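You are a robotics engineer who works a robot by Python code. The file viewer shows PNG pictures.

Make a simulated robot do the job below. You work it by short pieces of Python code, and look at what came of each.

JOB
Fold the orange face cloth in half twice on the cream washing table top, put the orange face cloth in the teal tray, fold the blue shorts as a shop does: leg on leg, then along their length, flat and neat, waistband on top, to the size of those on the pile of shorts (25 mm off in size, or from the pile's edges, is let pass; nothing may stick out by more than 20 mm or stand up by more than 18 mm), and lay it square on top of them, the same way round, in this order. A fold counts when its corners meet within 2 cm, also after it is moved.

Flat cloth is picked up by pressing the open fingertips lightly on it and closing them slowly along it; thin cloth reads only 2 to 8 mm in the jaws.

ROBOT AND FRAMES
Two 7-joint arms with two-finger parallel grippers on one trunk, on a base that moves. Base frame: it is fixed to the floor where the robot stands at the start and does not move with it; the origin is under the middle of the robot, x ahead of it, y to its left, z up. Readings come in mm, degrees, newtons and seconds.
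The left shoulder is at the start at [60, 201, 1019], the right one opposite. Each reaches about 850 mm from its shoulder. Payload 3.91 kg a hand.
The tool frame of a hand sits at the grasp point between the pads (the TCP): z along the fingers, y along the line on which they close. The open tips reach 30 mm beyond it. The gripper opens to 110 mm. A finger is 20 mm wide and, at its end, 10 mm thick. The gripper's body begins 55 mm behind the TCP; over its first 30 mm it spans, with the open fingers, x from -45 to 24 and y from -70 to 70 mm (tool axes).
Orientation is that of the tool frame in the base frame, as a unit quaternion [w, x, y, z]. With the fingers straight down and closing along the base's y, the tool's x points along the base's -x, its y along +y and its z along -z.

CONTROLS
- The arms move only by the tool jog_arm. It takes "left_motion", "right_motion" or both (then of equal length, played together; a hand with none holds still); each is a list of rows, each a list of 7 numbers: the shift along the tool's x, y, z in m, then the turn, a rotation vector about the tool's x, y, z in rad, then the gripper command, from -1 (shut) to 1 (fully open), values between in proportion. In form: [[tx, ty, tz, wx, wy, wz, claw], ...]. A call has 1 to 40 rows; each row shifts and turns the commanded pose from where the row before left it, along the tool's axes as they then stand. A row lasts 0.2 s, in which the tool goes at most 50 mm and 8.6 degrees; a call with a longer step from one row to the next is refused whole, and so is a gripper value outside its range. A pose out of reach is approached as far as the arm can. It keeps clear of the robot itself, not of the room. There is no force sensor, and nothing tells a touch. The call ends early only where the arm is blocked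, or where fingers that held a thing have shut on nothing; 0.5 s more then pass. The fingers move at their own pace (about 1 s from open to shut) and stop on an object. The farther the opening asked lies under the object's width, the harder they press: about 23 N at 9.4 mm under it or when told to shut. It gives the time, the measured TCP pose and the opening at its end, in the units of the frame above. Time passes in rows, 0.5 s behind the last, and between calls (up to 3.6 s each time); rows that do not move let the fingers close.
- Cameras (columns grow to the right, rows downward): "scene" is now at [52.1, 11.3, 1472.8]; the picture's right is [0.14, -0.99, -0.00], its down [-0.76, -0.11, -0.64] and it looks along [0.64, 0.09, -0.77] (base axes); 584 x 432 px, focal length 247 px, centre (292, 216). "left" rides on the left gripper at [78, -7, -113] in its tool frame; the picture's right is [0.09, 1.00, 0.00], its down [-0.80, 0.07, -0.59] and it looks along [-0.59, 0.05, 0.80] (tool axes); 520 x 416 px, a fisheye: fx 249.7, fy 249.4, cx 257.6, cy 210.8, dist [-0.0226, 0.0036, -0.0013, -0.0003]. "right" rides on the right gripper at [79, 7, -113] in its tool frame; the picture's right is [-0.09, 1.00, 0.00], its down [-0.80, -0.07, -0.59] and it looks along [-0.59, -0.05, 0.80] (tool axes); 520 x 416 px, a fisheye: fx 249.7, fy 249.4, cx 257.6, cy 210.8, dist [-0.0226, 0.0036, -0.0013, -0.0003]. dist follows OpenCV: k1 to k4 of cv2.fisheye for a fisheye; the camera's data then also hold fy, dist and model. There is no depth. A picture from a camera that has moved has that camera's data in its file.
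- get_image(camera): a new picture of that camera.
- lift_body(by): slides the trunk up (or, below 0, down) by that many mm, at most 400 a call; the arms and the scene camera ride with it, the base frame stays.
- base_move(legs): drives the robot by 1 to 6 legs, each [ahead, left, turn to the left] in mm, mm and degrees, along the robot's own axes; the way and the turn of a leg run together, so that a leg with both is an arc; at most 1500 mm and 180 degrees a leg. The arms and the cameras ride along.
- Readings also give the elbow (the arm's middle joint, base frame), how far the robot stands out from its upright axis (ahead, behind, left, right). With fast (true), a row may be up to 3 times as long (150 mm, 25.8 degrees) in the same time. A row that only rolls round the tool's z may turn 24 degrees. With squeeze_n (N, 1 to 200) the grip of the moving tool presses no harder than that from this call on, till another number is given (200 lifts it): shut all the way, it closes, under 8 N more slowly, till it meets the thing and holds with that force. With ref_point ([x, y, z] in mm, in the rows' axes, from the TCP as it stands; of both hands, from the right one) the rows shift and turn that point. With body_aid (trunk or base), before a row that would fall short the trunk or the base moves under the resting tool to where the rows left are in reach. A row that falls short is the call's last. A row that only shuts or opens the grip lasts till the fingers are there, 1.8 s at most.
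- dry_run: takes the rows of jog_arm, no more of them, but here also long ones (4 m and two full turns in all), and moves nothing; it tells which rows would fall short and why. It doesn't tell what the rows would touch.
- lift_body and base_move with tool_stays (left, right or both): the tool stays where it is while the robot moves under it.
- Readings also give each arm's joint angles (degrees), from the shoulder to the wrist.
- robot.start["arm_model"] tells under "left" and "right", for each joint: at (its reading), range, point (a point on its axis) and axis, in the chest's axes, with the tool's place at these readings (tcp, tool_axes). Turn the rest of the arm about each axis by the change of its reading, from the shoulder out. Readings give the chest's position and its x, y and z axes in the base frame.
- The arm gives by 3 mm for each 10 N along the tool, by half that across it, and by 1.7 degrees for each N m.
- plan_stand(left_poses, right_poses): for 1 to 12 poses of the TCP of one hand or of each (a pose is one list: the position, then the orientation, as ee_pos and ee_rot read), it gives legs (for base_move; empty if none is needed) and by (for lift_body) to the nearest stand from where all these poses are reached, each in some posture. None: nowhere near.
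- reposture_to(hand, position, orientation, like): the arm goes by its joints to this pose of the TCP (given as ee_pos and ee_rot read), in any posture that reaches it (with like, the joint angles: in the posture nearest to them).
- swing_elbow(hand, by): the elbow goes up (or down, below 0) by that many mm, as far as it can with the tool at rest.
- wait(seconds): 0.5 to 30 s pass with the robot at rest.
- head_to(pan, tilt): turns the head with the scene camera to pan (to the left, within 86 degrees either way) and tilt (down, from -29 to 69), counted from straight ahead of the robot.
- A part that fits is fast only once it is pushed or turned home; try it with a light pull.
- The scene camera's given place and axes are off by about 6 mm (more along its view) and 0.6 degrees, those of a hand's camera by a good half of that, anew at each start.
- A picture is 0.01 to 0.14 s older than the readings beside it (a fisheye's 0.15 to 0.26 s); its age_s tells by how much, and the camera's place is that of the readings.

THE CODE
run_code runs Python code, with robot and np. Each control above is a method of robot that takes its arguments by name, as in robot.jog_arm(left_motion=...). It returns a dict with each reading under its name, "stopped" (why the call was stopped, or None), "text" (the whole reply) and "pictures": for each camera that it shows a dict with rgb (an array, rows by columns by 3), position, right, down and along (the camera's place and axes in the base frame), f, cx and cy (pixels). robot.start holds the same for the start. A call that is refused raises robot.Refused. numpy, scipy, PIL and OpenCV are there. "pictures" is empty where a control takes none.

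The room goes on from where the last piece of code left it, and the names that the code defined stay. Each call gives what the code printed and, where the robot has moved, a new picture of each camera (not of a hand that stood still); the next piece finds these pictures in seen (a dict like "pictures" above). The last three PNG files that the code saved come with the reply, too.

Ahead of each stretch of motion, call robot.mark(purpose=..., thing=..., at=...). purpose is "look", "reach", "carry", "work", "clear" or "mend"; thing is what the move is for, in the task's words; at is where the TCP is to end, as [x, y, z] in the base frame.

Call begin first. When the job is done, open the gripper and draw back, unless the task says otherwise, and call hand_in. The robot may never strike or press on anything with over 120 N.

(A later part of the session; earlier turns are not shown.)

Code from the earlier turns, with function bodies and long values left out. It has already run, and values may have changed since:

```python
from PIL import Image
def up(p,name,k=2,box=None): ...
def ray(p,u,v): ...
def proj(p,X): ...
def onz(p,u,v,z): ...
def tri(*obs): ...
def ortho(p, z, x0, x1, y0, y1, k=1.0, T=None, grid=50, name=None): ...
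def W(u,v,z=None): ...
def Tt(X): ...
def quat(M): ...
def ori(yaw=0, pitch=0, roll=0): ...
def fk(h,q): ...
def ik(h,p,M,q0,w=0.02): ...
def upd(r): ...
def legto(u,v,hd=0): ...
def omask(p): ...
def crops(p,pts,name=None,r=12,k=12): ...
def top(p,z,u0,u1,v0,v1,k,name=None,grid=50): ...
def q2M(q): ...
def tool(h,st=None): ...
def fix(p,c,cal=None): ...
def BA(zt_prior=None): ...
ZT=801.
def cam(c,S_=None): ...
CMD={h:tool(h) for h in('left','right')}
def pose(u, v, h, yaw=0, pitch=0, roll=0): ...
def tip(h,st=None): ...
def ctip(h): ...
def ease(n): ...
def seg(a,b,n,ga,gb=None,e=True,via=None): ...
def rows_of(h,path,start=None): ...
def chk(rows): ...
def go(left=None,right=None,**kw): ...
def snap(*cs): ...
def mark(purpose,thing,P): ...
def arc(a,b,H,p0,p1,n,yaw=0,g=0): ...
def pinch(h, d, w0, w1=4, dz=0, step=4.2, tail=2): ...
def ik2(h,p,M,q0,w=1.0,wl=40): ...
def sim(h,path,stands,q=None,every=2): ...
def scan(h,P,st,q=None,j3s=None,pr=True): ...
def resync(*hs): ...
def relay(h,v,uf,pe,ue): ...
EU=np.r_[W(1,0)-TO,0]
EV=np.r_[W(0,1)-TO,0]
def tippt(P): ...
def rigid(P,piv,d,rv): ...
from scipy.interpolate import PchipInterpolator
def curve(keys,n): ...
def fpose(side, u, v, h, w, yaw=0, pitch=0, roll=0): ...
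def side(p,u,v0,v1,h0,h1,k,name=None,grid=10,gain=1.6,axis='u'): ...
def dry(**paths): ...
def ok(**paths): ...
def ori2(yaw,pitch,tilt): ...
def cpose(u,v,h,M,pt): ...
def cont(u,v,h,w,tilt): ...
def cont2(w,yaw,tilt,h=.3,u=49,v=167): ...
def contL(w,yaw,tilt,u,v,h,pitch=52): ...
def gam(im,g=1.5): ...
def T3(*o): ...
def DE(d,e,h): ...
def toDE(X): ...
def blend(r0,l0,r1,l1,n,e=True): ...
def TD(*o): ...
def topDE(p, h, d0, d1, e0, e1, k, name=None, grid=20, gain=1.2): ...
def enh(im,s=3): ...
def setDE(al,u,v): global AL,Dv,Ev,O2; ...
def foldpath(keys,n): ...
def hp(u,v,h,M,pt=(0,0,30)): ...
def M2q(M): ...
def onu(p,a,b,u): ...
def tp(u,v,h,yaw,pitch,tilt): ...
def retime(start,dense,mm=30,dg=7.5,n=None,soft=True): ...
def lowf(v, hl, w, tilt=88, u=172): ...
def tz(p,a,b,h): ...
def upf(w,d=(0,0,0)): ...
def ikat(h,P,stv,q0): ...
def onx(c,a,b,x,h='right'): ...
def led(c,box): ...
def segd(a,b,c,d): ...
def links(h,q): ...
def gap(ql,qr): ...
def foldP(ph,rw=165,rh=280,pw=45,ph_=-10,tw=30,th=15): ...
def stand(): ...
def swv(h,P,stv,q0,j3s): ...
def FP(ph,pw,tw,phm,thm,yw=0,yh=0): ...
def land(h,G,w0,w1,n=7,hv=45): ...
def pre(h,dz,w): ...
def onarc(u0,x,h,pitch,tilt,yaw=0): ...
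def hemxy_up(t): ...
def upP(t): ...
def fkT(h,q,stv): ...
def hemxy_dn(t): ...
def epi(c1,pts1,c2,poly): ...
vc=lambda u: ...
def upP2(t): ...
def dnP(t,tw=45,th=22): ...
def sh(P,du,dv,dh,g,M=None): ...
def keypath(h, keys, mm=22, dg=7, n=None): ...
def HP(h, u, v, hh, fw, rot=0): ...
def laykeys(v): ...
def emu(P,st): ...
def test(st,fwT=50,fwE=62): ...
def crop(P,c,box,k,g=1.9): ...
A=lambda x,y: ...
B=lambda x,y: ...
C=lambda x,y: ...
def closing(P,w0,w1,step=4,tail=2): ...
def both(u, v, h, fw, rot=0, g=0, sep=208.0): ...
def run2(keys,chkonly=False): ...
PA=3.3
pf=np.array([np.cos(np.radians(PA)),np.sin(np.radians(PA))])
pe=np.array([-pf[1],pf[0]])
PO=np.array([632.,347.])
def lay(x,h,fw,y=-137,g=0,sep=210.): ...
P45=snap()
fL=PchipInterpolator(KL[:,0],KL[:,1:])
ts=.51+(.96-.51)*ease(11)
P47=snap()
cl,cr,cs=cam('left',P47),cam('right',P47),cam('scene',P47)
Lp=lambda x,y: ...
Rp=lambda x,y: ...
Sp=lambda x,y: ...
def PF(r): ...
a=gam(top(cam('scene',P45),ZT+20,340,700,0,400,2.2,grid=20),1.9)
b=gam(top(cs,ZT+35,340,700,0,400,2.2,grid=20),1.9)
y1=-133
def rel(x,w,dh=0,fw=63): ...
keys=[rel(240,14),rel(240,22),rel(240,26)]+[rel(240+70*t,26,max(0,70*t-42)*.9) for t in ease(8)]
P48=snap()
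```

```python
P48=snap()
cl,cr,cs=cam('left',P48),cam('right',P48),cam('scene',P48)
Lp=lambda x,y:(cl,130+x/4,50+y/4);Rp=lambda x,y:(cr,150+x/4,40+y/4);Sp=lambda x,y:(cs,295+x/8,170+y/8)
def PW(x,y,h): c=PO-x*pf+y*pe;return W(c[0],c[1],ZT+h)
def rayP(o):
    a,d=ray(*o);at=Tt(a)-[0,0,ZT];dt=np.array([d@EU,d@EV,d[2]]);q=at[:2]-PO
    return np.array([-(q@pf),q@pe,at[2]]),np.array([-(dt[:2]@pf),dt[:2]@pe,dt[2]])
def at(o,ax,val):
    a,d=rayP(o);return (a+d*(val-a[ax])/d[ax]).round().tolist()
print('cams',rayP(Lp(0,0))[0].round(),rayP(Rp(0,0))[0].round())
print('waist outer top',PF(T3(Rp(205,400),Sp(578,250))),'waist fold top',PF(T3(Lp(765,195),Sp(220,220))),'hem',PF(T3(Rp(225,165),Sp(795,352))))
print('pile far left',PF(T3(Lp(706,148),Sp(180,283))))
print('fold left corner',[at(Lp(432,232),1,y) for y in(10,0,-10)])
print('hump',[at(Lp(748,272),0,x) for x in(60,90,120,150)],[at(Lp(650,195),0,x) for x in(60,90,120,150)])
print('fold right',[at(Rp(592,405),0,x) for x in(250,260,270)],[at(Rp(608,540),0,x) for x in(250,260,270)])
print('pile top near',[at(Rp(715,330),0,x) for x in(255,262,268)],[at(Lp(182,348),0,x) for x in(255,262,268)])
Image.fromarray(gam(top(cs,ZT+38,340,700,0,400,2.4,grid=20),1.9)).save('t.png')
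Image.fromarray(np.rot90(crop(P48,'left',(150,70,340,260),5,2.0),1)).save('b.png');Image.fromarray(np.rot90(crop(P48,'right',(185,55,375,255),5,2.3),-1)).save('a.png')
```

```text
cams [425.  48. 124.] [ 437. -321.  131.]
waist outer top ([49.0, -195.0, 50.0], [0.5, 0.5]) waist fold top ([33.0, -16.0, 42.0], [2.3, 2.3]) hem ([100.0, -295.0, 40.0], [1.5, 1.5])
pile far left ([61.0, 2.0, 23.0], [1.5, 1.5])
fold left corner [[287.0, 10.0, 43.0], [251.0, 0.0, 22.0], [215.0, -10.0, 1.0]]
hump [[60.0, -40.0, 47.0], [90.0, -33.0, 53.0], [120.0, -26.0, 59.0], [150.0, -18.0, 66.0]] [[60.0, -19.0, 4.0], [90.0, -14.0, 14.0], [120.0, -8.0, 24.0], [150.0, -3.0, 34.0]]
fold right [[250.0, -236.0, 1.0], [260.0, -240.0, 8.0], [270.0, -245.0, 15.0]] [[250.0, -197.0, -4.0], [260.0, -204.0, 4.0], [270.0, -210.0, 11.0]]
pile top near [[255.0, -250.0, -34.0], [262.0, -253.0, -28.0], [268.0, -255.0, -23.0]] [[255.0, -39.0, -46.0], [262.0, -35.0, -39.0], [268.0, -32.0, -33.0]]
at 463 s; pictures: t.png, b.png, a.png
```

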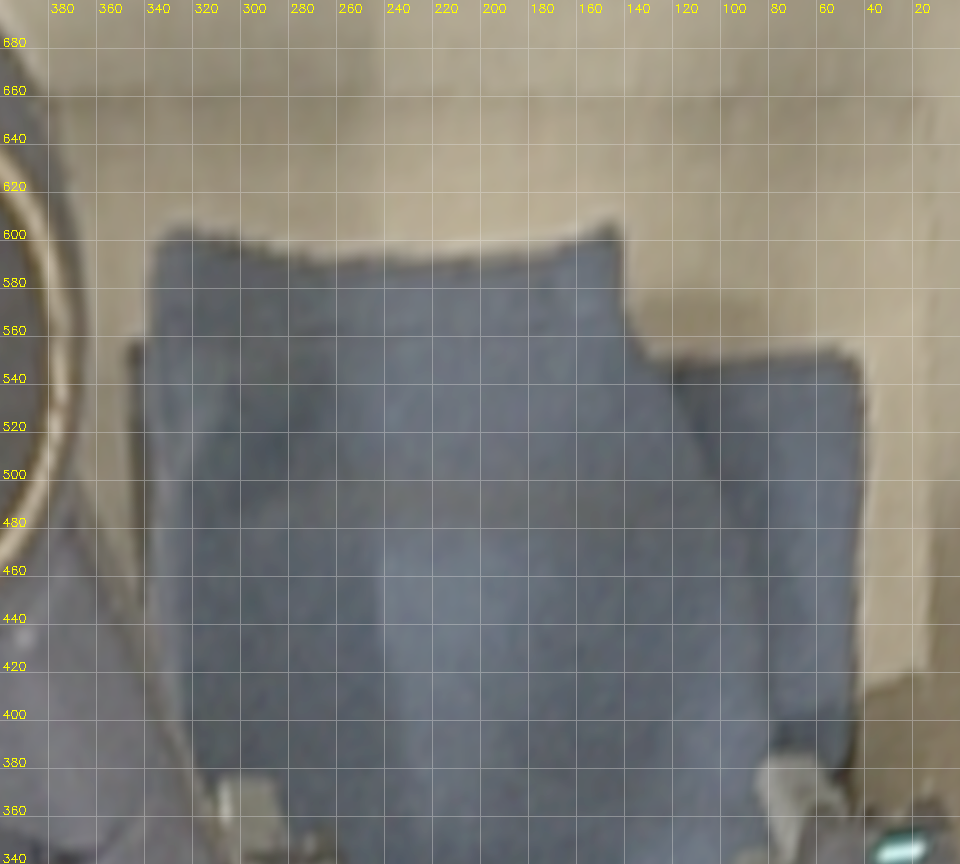

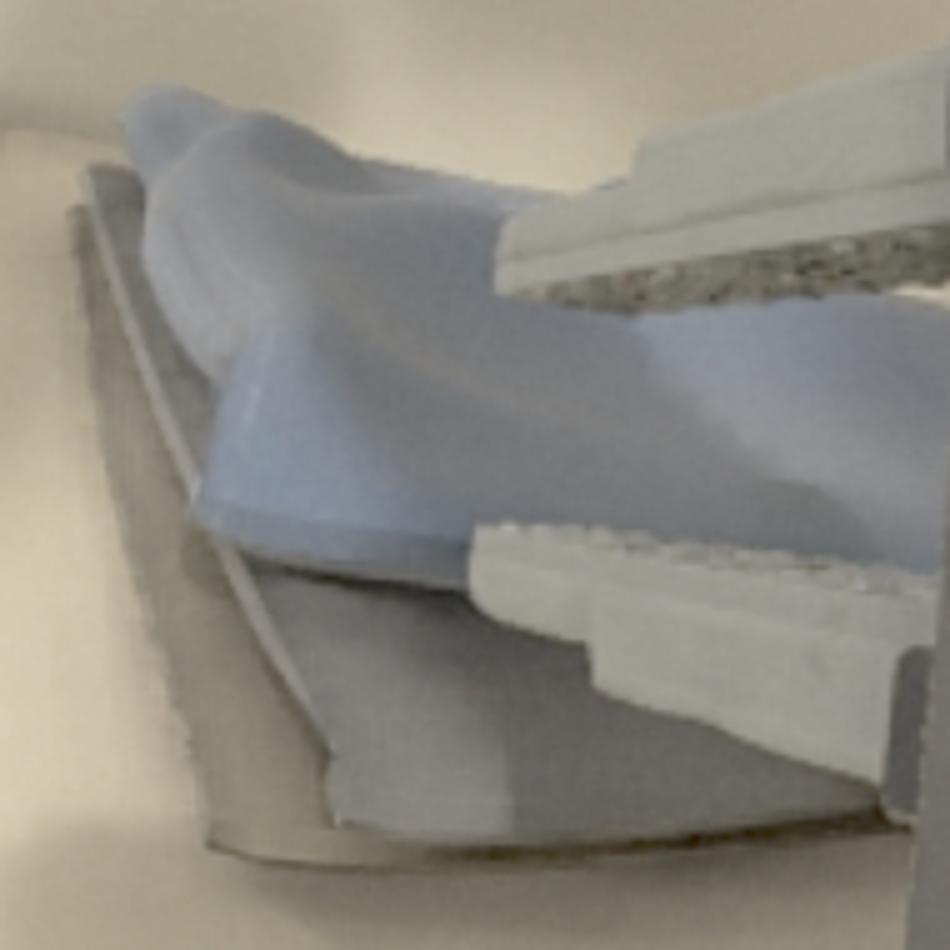

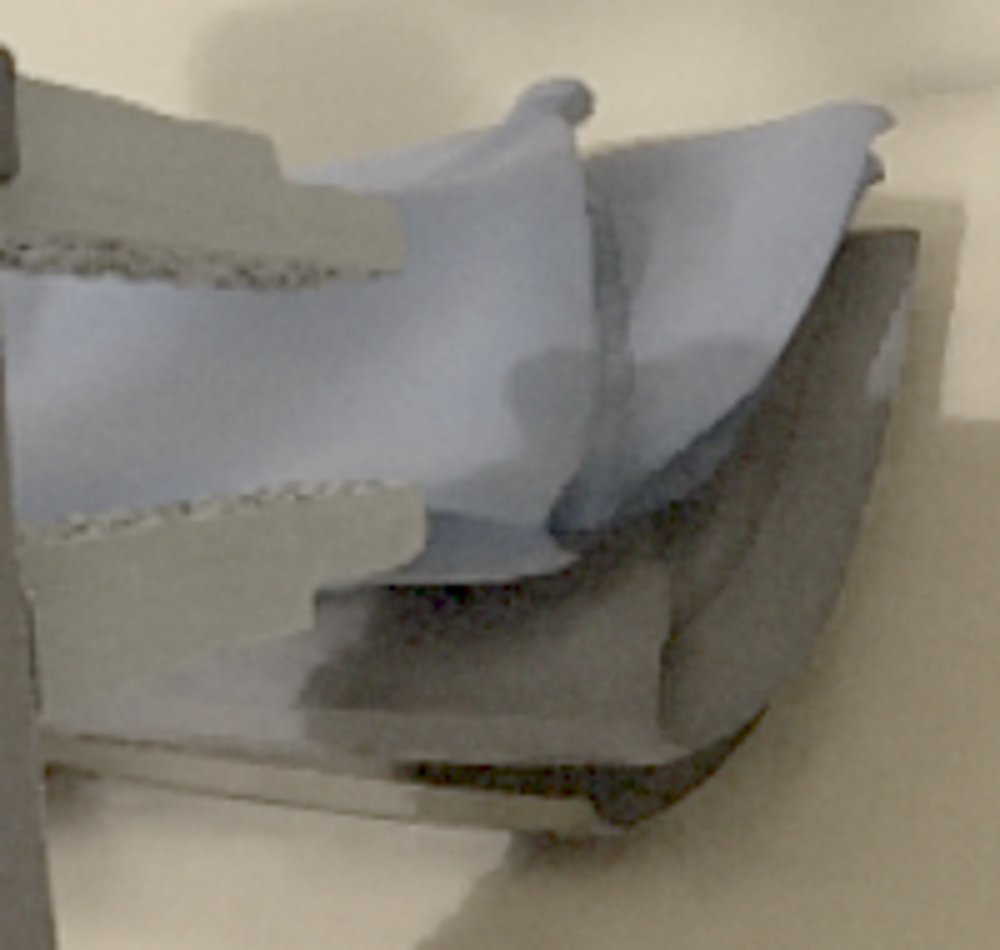

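```python
l47,r47=cam('left',P47),cam('right',P47)
L7=lambda x,y:(l47,160+x/5,75+y/5);R7=lambda x,y:(r47,175+x/5,55+y/5)
for nm,a,b,h in[('top near left',L7(97,428),Lp(182,348),22),('low near left',L7(65,258),Lp(163,248),9),('hem2',R7(229,93),Rp(325,127),15),('low near right',R7(878,520),Rp(803,365),9),('top near right',R7(785,420),Rp(745,305),18),('top layer right',R7(745,453),Rp(722,331),24)]:
    print(nm,at(a,2,h),at(b,2,h))
s45=cam('scene',P45)
print('P45 scene',[at((s45,265+x/6,125+y/6),2,h) for x,y,h in[(323,422,22),(308,733,9),(328,742,22),(772,783,9),(803,772,18),(785,543,15)]])
print('now scene near edge',[at(Sp(*p),2,9) for p in[(420,772),(700,785)]],'blue fold',[[at(Sp(*p),2,h) for h in(32,40,48)] for p in[(370,697),(550,716),(720,735)]])
print('fold underside L',[at(Lp(374,420),0,x) for x in(280,290,300,310)],'R',[at(Rp(608,560),0,x) for x in(280,290,300,310)])
print('fold corner R',[at(Rp(590,402),0,x) for x in(280,290,300,310)],'L',[at(Lp(432,232),0,x) for x in(280,290,300,310)])
print('fold corner P47',[at(L7(485,235),0,x) for x in(245,255,265)])
```

```text
top near left [268.0, -7.0, 22.0] [323.0, -4.0, 22.0]
low near left [257.0, 5.0, 9.0] [314.0, 8.0, 9.0]
hem2 [75.0, -308.0, 15.0] [134.0, -303.0, 15.0]
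low near right [271.0, -268.0, 9.0] [325.0, -268.0, 9.0]
top near right [264.0, -280.0, 18.0] [320.0, -279.0, 18.0]
top layer right [265.0, -277.0, 24.0] [321.0, -275.0, 24.0]
P45 scene [[3.0, -4.0, 22.0], [254.0, 1.0, 9.0], [268.0, -10.0, 22.0], [267.0, -272.0, 9.0], [264.0, -287.0, 18.0], [84.0, -312.0, 15.0]]
now scene near edge [[324.0, -107.0, 9.0], [321.0, -225.0, 9.0]] blue fold [[[303.0, -83.0, 32.0], [308.0, -81.0, 40.0], [312.0, -80.0, 48.0]], [[306.0, -159.0, 32.0], [311.0, -156.0, 40.0], [316.0, -154.0, 48.0]], [[309.0, -229.0, 32.0], [314.0, -226.0, 40.0], [319.0, -223.0, 48.0]]]
fold underside L [[280.0, -30.0, 29.0], [290.0, -25.0, 35.0], [300.0, -20.0, 42.0], [310.0, -14.0, 48.0]] R [[280.0, -212.0, 18.0], [290.0, -219.0, 25.0], [300.0, -226.0, 32.0], [310.0, -233.0, 40.0]]
fold corner R [[280.0, -250.0, 22.0], [290.0, -254.0, 29.0], [300.0, -259.0, 36.0], [310.0, -263.0, 43.0]] L [[280.0, 8.0, 39.0], [290.0, 11.0, 45.0], [300.0, 14.0, 51.0], [310.0, 16.0, 56.0]]
fold corner P47 [[245.0, 11.0, 50.0], [255.0, 15.0, 54.0], [265.0, 18.0, 59.0]]
at 463 s; pictures: none, as the robot has not moved
```

```python
def tips2(xn,hn,xf,hf,y=-133,sep=210.):
    return lay((xn+xf)/2,(hn+hf)/2,np.degrees(np.arctan2(hf-hn,xn-xf)),y,np.hypot(xn-xf,hf-hn),sep)
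c=rel(310,26,25.2);x0=310-9.5*np.cos(np.radians(63));h0=c[2]
dx,dh=13*np.cos(np.radians(63)),13*np.sin(np.radians(63))
K=np.array([(0,x0+dx,h0-dh,x0-dx,h0+dh),(.3,330,46,306,82),(.5,337,24,300,66),(.62,328,17,285,60),(1,281,17,237,56)])
f=PchipInterpolator(K[:,0],K[:,1:])
ts=np.r_[np.linspace(0,.62,9)[1:],.62+.38*(1-(1-np.linspace(0,1,9)[1:])**1.4)]
mark('mend','pile of shorts',both(*tips2(266,17,236,35))[1])
r=run2([tips2(*f(t)) for t in ts])
P49=snap()
up(gam(P49['right']['rgb'],2.1),'r.png',2);up(gam(P49['left']['rgb'],1.9),'l.png',2)
up(gam(P49['scene']['rgb'],1.6),'s.png',8,(295,170,415,280))
```

```text
every row is in reach
left t 466.7 tip [375.6 304.5  36.5] cmd [376.3 304.2  36.5] rot err 0.2 w 59.0 q [ -21.   70.   13.   99. -116.   50.   39.] chest z 1114.6
right t 466.7 tip [384.9  94.2  36.6] cmd [385.9  94.4  36.5] rot err 0.3 w 58.5 q [ -3.  51. -22. 114. -15. -28. -89.] chest z 1114.6
at 467 s; pictures: scene, right, left, r.png, l.png, s.png
```

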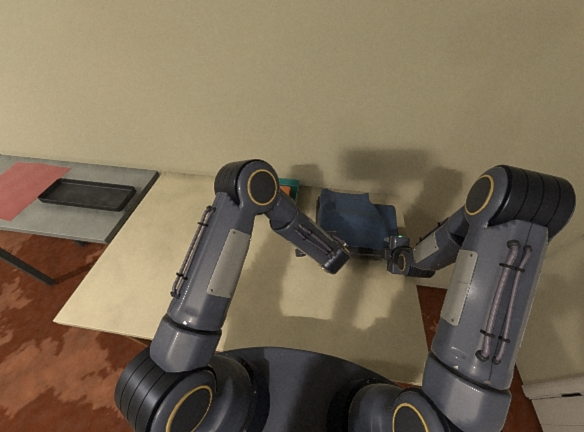

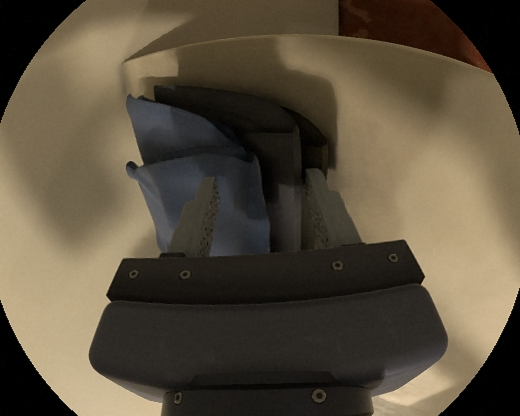

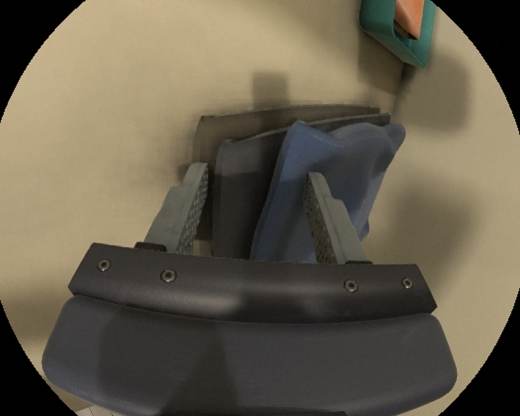

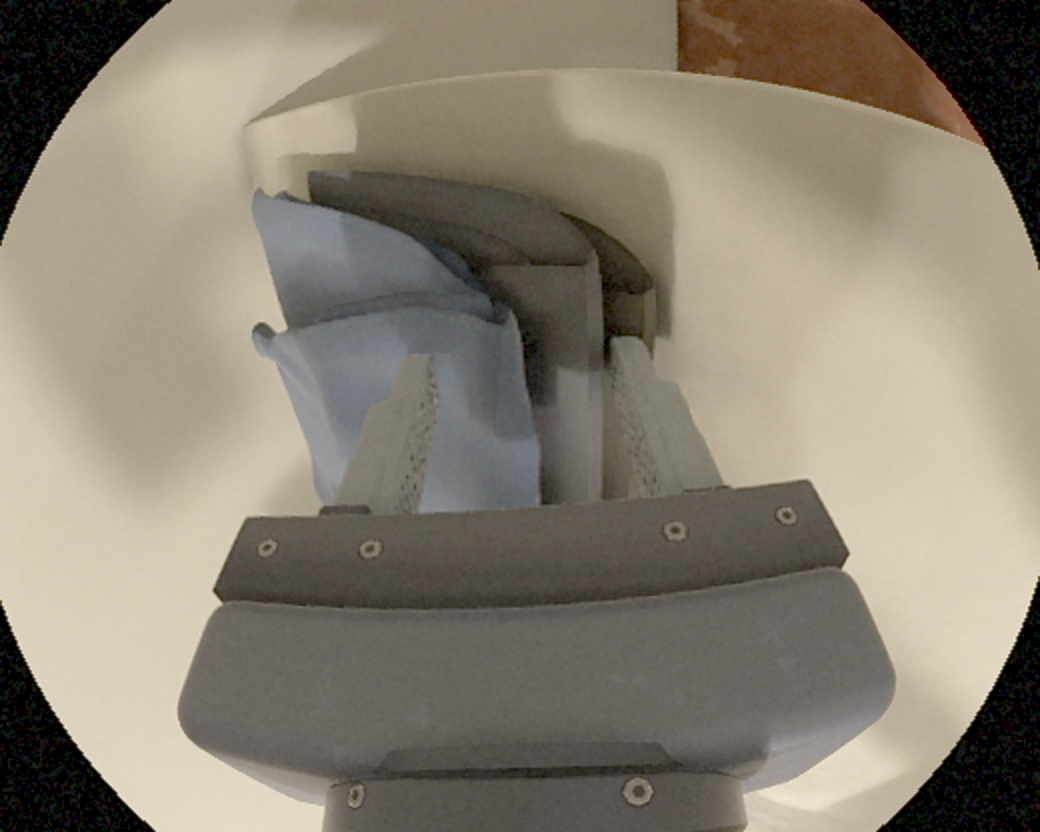

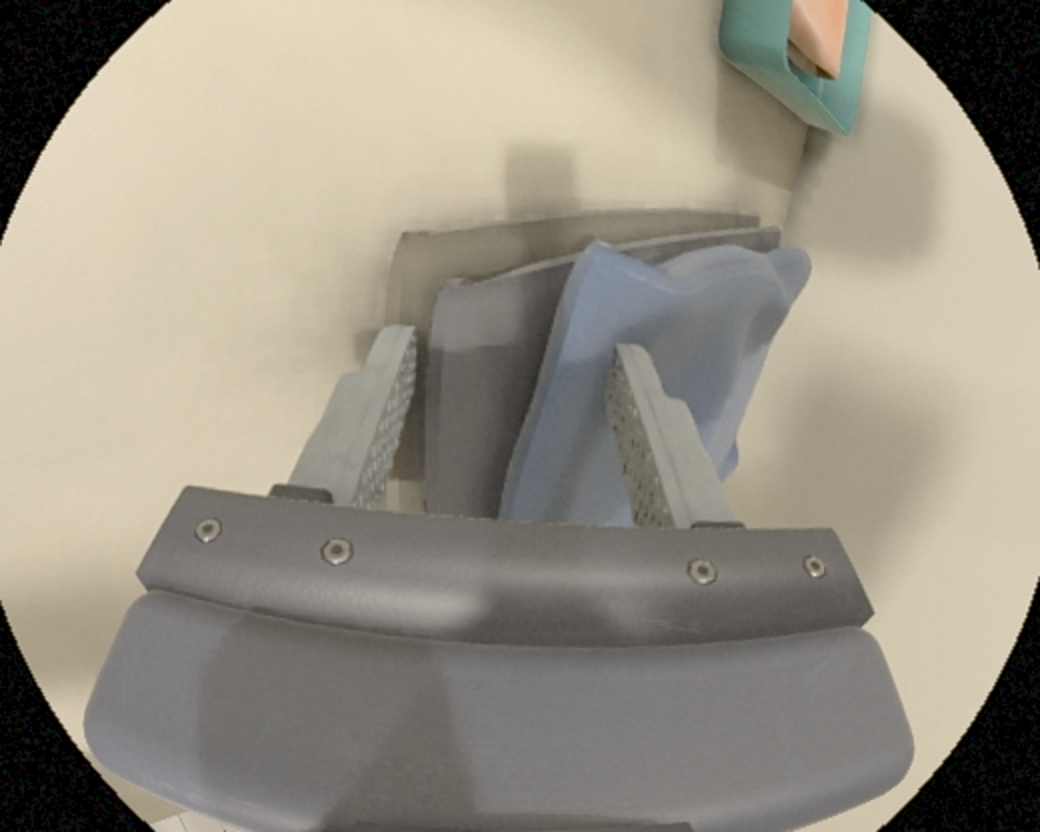

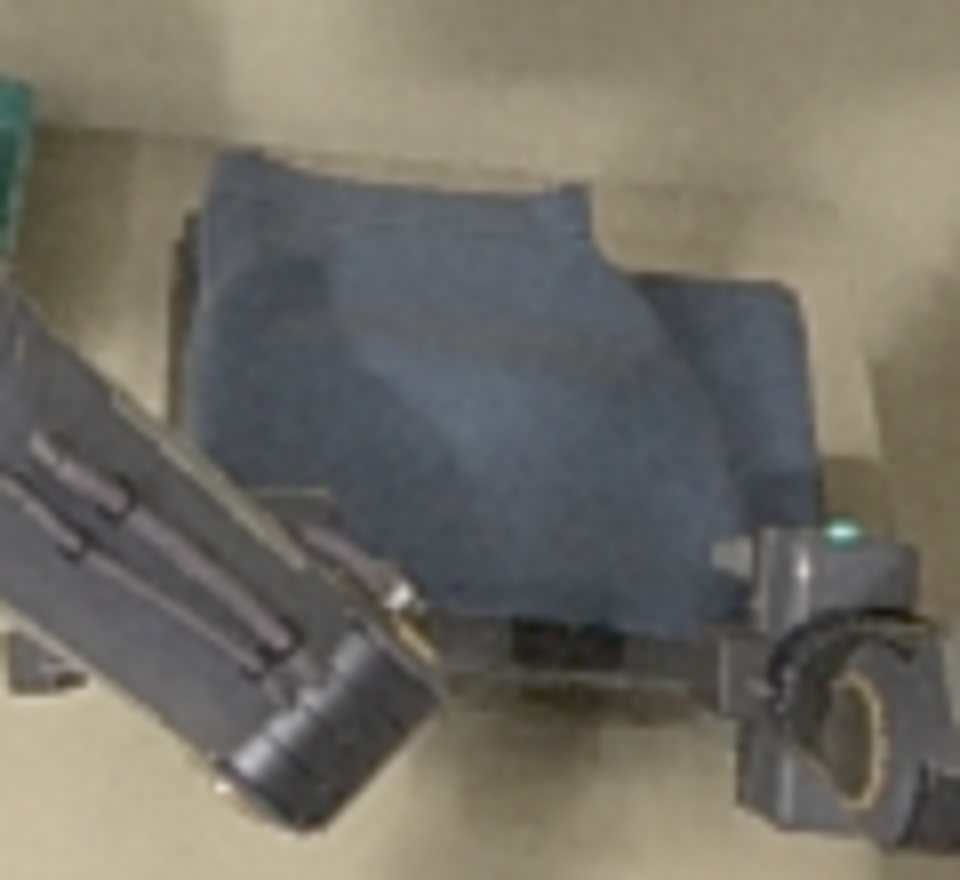

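```python
l48,r48,s48=cl,cr,cs
cl,cr,cs=cam('left',P49),cam('right',P49),cam('scene',P49)
L2=lambda x,y:(cl,x/2,y/2);R2=lambda x,y:(cr,x/2,y/2);S8=lambda x,y:(cs,295+x/8,170+y/8)
L8=lambda x,y:(l48,130+x/4,50+y/4);R8=lambda x,y:(r48,150+x/4,40+y/4)
print('top near left',at(L2(444,281),2,22),'low',at(L2(404,233),2,9),'hem2',at(R2(310,172),2,15),'low near right',at(R2(655,288),2,9),'top right',at(R2(585,266),2,24),'far left',PF(T3(L2(779,228),S8(188,213))))
def shifted(o,dx):
    c=dict(o[0]);d=-dx*(pf[0]*EU+pf[1]*EV);c['position']=np.array(c['position'])+d;return (c,o[1],o[2])
for D in(-40,-43):
  print(D,'fold L corner',PF(T3(L2(597,241),shifted(L8(432,232),D))),'fold R corner',PF(T3(R2(513,312),shifted(R8(590,402),D))),'pile top NL',PF(T3(L2(444,281),shifted(L8(182,348),D))),'pile top R',PF(T3(R2(585,266),shifted(R8(722,331),D))))
print('waist outer',PF(T3(R2(252,335),S8(578,185))),'waist fold',PF(T3(L2(806,258),S8(235,152))),'hem',PF(T3(R2(254,200),S8(785,287))))
print('fold mid',[at(S8(560,620),2,h) for h in(32,40,48)],[at(S8(680,638),2,h) for h in(32,40,48)])
print('fold R silhouette',[at(R2(538,470),2,h) for h in(32,40,48)],'L',[at(L2(515,460),2,h) for h in(32,40,48)])
print('hump',[at(L2(782,292),0,x) for x in(50,80,110)])
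Image.fromarray(crop(P49,'left',(240,100,420,260),6,2.0)).save('b.png');Image.fromarray(crop(P49,'right',(115,75,295,260),6,2.3)).save('a.png')
```

```text
top near left [275.0, -3.0, 22.0] low [281.0, 9.0, 9.0] hem2 [95.0, -306.0, 15.0] low near right [294.0, -264.0, 9.0] top right [278.0, -273.0, 24.0] far left ([11.0, -2.0, 22.0], [1.2, 1.2])
-40 fold L corner ([203.0, -2.0, 17.0], [0.7, 0.7]) fold R corner ([253.0, -255.0, 31.0], [0.4, 0.4]) pile top NL ([256.0, -17.0, -6.0], [0.9, 0.9]) pile top R ([273.0, -271.0, 17.0], [1.0, 1.0])
-43 fold L corner ([212.0, 2.0, 24.0], [0.5, 0.5]) fold R corner ([259.0, -259.0, 38.0], [0.5, 0.5]) pile top NL ([263.0, -12.0, 4.0], [0.7, 0.7]) pile top R ([278.0, -274.0, 24.0], [1.0, 1.0])
waist outer ([5.0, -199.0, 52.0], [0.7, 0.7]) waist fold ([-21.0, -22.0, 38.0], [3.9, 3.9]) hem ([56.0, -298.0, 38.0], [1.0, 1.0])
fold mid [[258.0, -168.0, 32.0], [263.0, -165.0, 40.0], [268.0, -163.0, 48.0]] [[263.0, -219.0, 32.0], [268.0, -216.0, 40.0], [273.0, -213.0, 48.0]]
fold R silhouette [[258.0, -188.0, 32.0], [266.0, -198.0, 40.0], [273.0, -208.0, 48.0]] L [[248.0, -76.0, 32.0], [256.0, -66.0, 40.0], [264.0, -56.0, 48.0]]
hump [[50.0, -32.0, 49.0], [80.0, -24.0, 57.0], [110.0, -16.0, 65.0]]
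at 467 s; pictures: b.png, a.png
```

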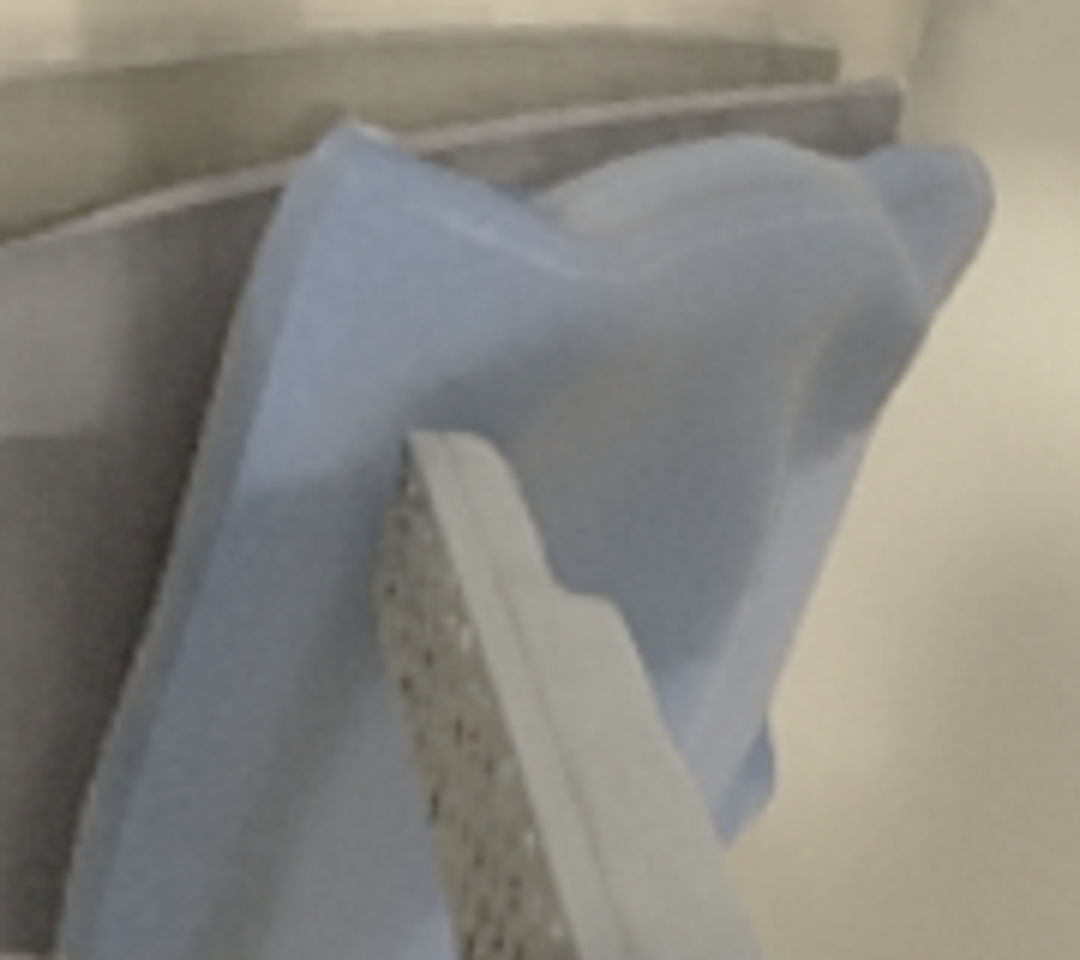

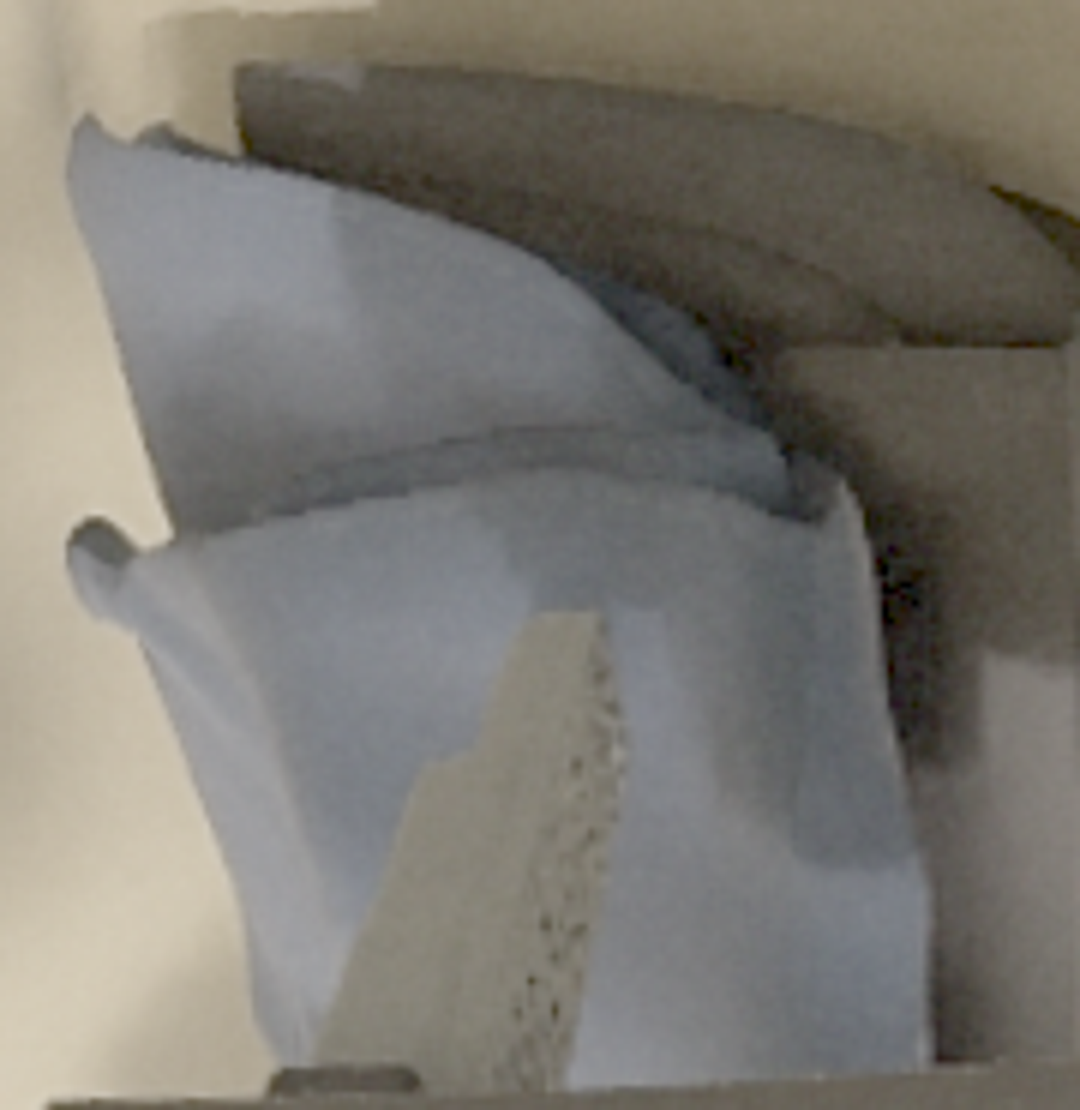

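```python
for D in(-47,-49,-51,-53):
  print(D,'fold L corner',PF(T3(L2(597,241),shifted(L8(432,232),D))),'pile top NL',PF(T3(L2(444,281),shifted(L8(182,348),D))),'far left',PF(T3(L2(779,228),shifted(L8(706,148),D))))
for D in(-31,-34,-37): print(D,'low NL',PF(T3(L2(404,233),shifted(L8(163,248),D))))
print([at(L2(597,241),2,h) for h in(35,45,55)])
print('P47 corner',[at(L7(485,235),2,h) for h in(45,50,55)],'tool',np.round(cl['position']),rayP(L2(0,0))[0].round())
```

```text
-47 fold L corner ([225.0, 6.0, 34.0], [0.3, 0.3]) pile top NL ([272.0, -6.0, 17.0], [0.4, 0.4]) far left ([40.0, 5.0, 31.0], [1.7, 1.7])
-49 fold L corner ([231.0, 8.0, 39.0], [0.2, 0.2]) pile top NL ([276.0, -3.0, 24.0], [0.2, 0.2]) far left ([52.0, 7.0, 35.0], [1.7, 1.7])
-51 fold L corner ([237.0, 10.0, 44.0], [0.1, 0.1]) pile top NL ([281.0, 1.0, 30.0], [0.1, 0.1]) far left ([64.0, 9.0, 39.0], [1.7, 1.7])
-53 fold L corner ([244.0, 13.0, 49.0], [0.0, 0.0]) pile top NL ([285.0, 4.0, 37.0], [0.0, 0.0]) far left ([77.0, 10.0, 43.0], [1.7, 1.7])
-31 low NL ([277.0, 7.0, 3.0], [0.5, 0.5])
-34 low NL ([282.0, 9.0, 11.0], [0.3, 0.3])
-37 low NL ([286.0, 12.0, 18.0], [0.2, 0.2])
[[226.0, 7.0, 35.0], [239.0, 11.0, 45.0], [252.0, 15.0, 55.0]]
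P47 corner [[235.0, 8.0, 45.0], [246.0, 12.0, 50.0], [257.0, 15.0, 55.0]] tool [874. 179. 932.] [350.  48. 131.]
at 467 s; pictures: none, as the robot has not moved
```

```python
def t1(h,xn,hn,xf,hf,y):
    c=PO-(xn+xf)/2*pf+y*pe;return (*HP(h,c[0],c[1],(hn+hf)/2,np.degrees(np.arctan2(hf-hn,xn-xf)),PA),float(np.hypot(xn-xf,hf-hn)))
def kp(h,K,y,ts):
    K=np.array(K,float);f=PchipInterpolator(K[:,0],K[:,1:]);return [t1(h,*f(t),y) for t in ts]
ts=np.linspace(0,1,9)[1:]
pl=kp('left',[(0,280,17,236,56),(.35,290,16,229,55),(.7,289,10,225,45),(1,287,9,224,35.5)],-28,ts)
pr=kp('right',[(0,282,17,238,56),(.35,302,17,239,55),(.7,301,10,239,45),(1,298,9,239,35.5)],-238,ts)
print([round(p[2]) for p in pl],[round(p[2]) for p in pr])
if ok(left=pl,right=pr):
    go(left=pl+[pl[-1]],right=pr+[pr[-1]])
    P50=snap()
    up(gam(P50['right']['rgb'],2.1),'r.png',4,(100,60,370,270));up(gam(P50['left']['rgb'],1.9),'l.png',4,(160,70,430,280))
```

```text
[65, 70, 73, 74, 74, 72, 71, 68] [66, 72, 74, 73, 72, 70, 68, 65]
every row is in reach
left t 468.8 tip [378.2 304.3  26. ] cmd [378.5 304.3  22.2] rot err 0.8 w 68.8 q [-14.  69.  19.  88. -86.  44.   5.] chest z 1114.9
right t 468.8 tip [377.   94.1  24.9] cmd [377.6  93.9  22.2] rot err 0.3 w 64.8 q [ -3.  50. -19. 104. -17.   0. -87.] chest z 1114.9
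at 469 s; pictures: scene, right, left, r.png, l.png
```

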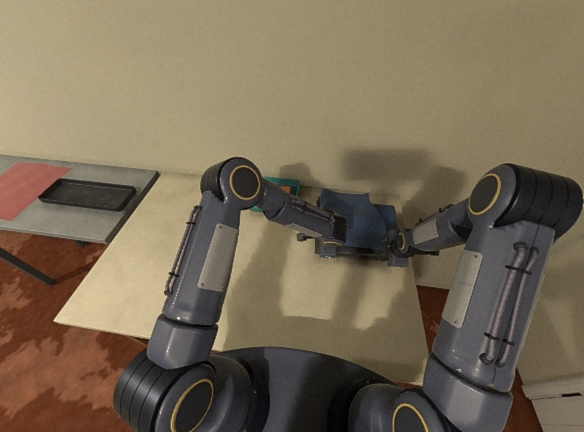

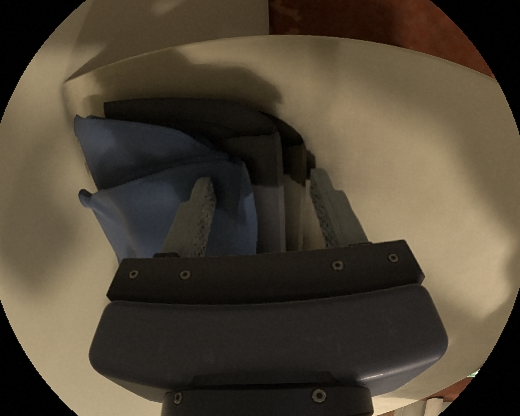

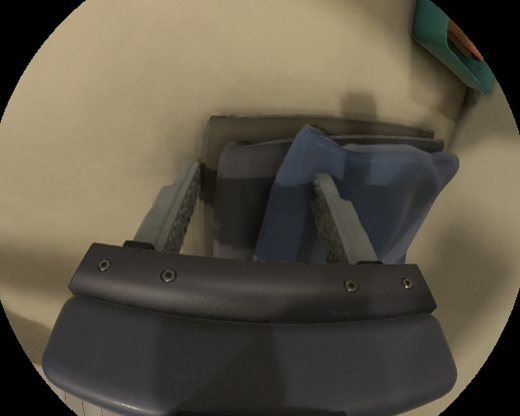

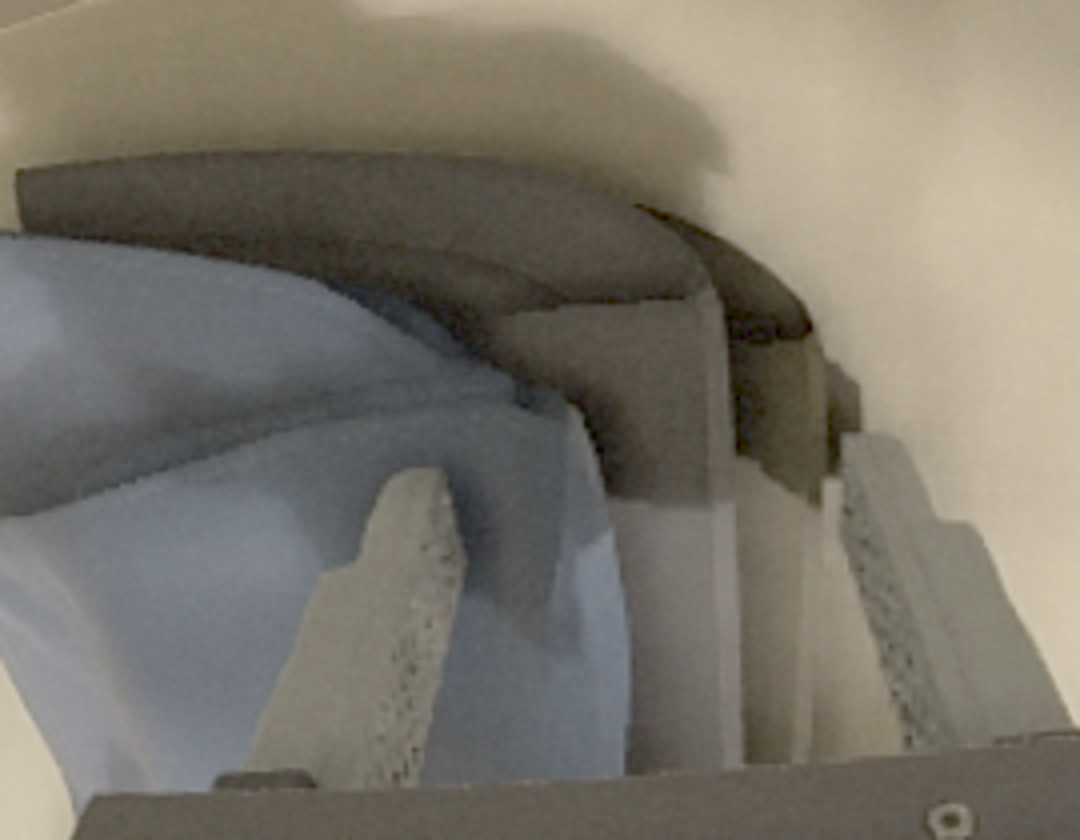

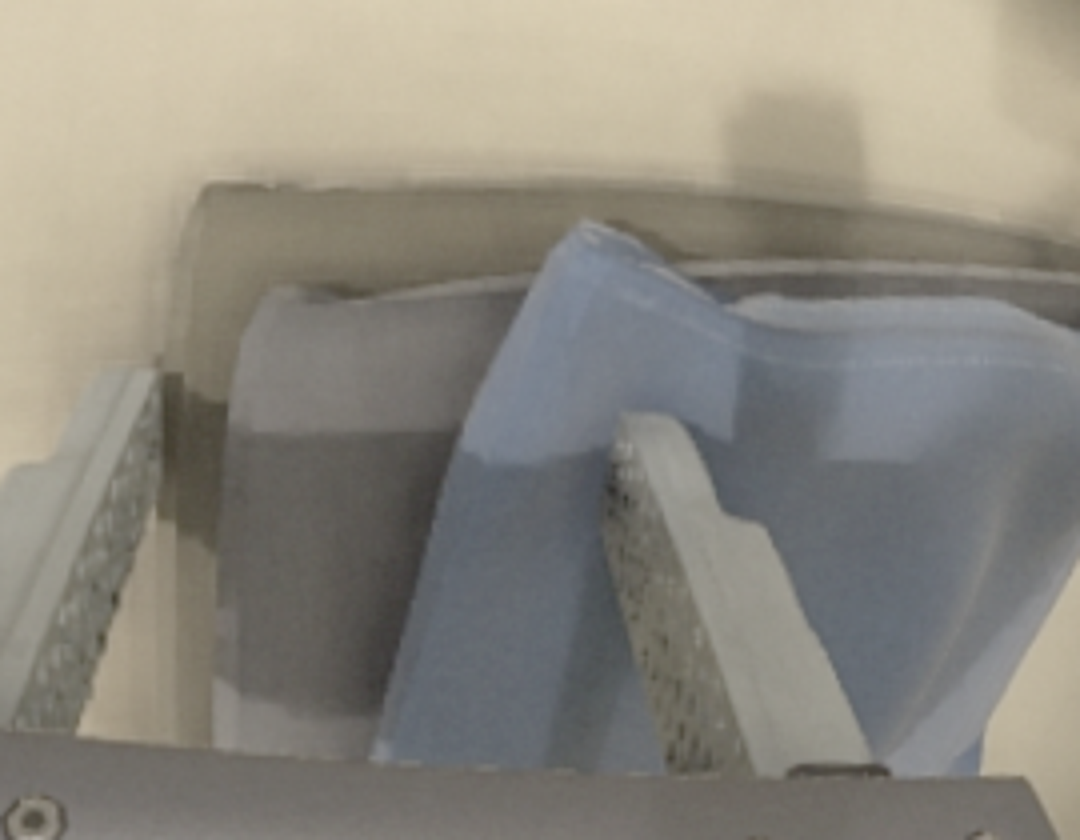

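```python
ts=np.linspace(0,1,10)[1:]
pl=kp('left',[(0,287,8,224,37),(.5,274,8.5,233,37.2),(1,262,10,242,37.5)],-28,ts)
pr=kp('right',[(0,298,8,239,36.3),(.5,283,8,240.5,36.5),(1,268,9,242,36.8)],-238,ts)
def lead(p): return [(a[0],a[1],b[2]) for a,b in zip([p[0]]+p,p+[p[-1]])]
pl[0:0]=[];print([round(p[2]) for p in pl],[round(p[2]) for p in pr])
pl=[(*CMD['left'],pl[0][2])]+[(a[0],a[1],b[2]) for a,b in zip(pl,pl[1:]+[pl[-1]])]
pr=[(*CMD['right'],pr[0][2])]+[(a[0],a[1],b[2]) for a,b in zip(pr,pr[1:]+[pr[-1]])]
if ok(left=pl,right=pr):
    go(left=pl,right=pr)
    P51=snap()
    up(gam(P51['right']['rgb'],2.1),'r.png',4,(100,60,370,270));up(gam(P51['left']['rgb'],1.9),'l.png',4,(160,70,430,280))
    up(gam(P51['scene']['rgb'],1.6),'s.png',8,(295,170,415,280))
```

```text
[65, 60, 56, 52, 48, 44, 41, 37, 34] [62, 59, 56, 53, 50, 47, 44, 41, 38]
every row is in reach
left t 471.4 tip [379.8 304.3  28.2] cmd [382.  304.5  23.8] rot err 0.2 w 32.0 q [ -25.   76.    8.  100. -131.   60.   56.] chest z 1114.7
right t 471.4 tip [387.8  94.6  26.8] cmd [391.1  94.7  22.9] rot err 0.5 w 37.2 q [ -2.  56. -22. 114. -15. -37. -89.] chest z 1114.7
at 471 s; pictures: scene, right, left, r.png, l.png, s.png
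```

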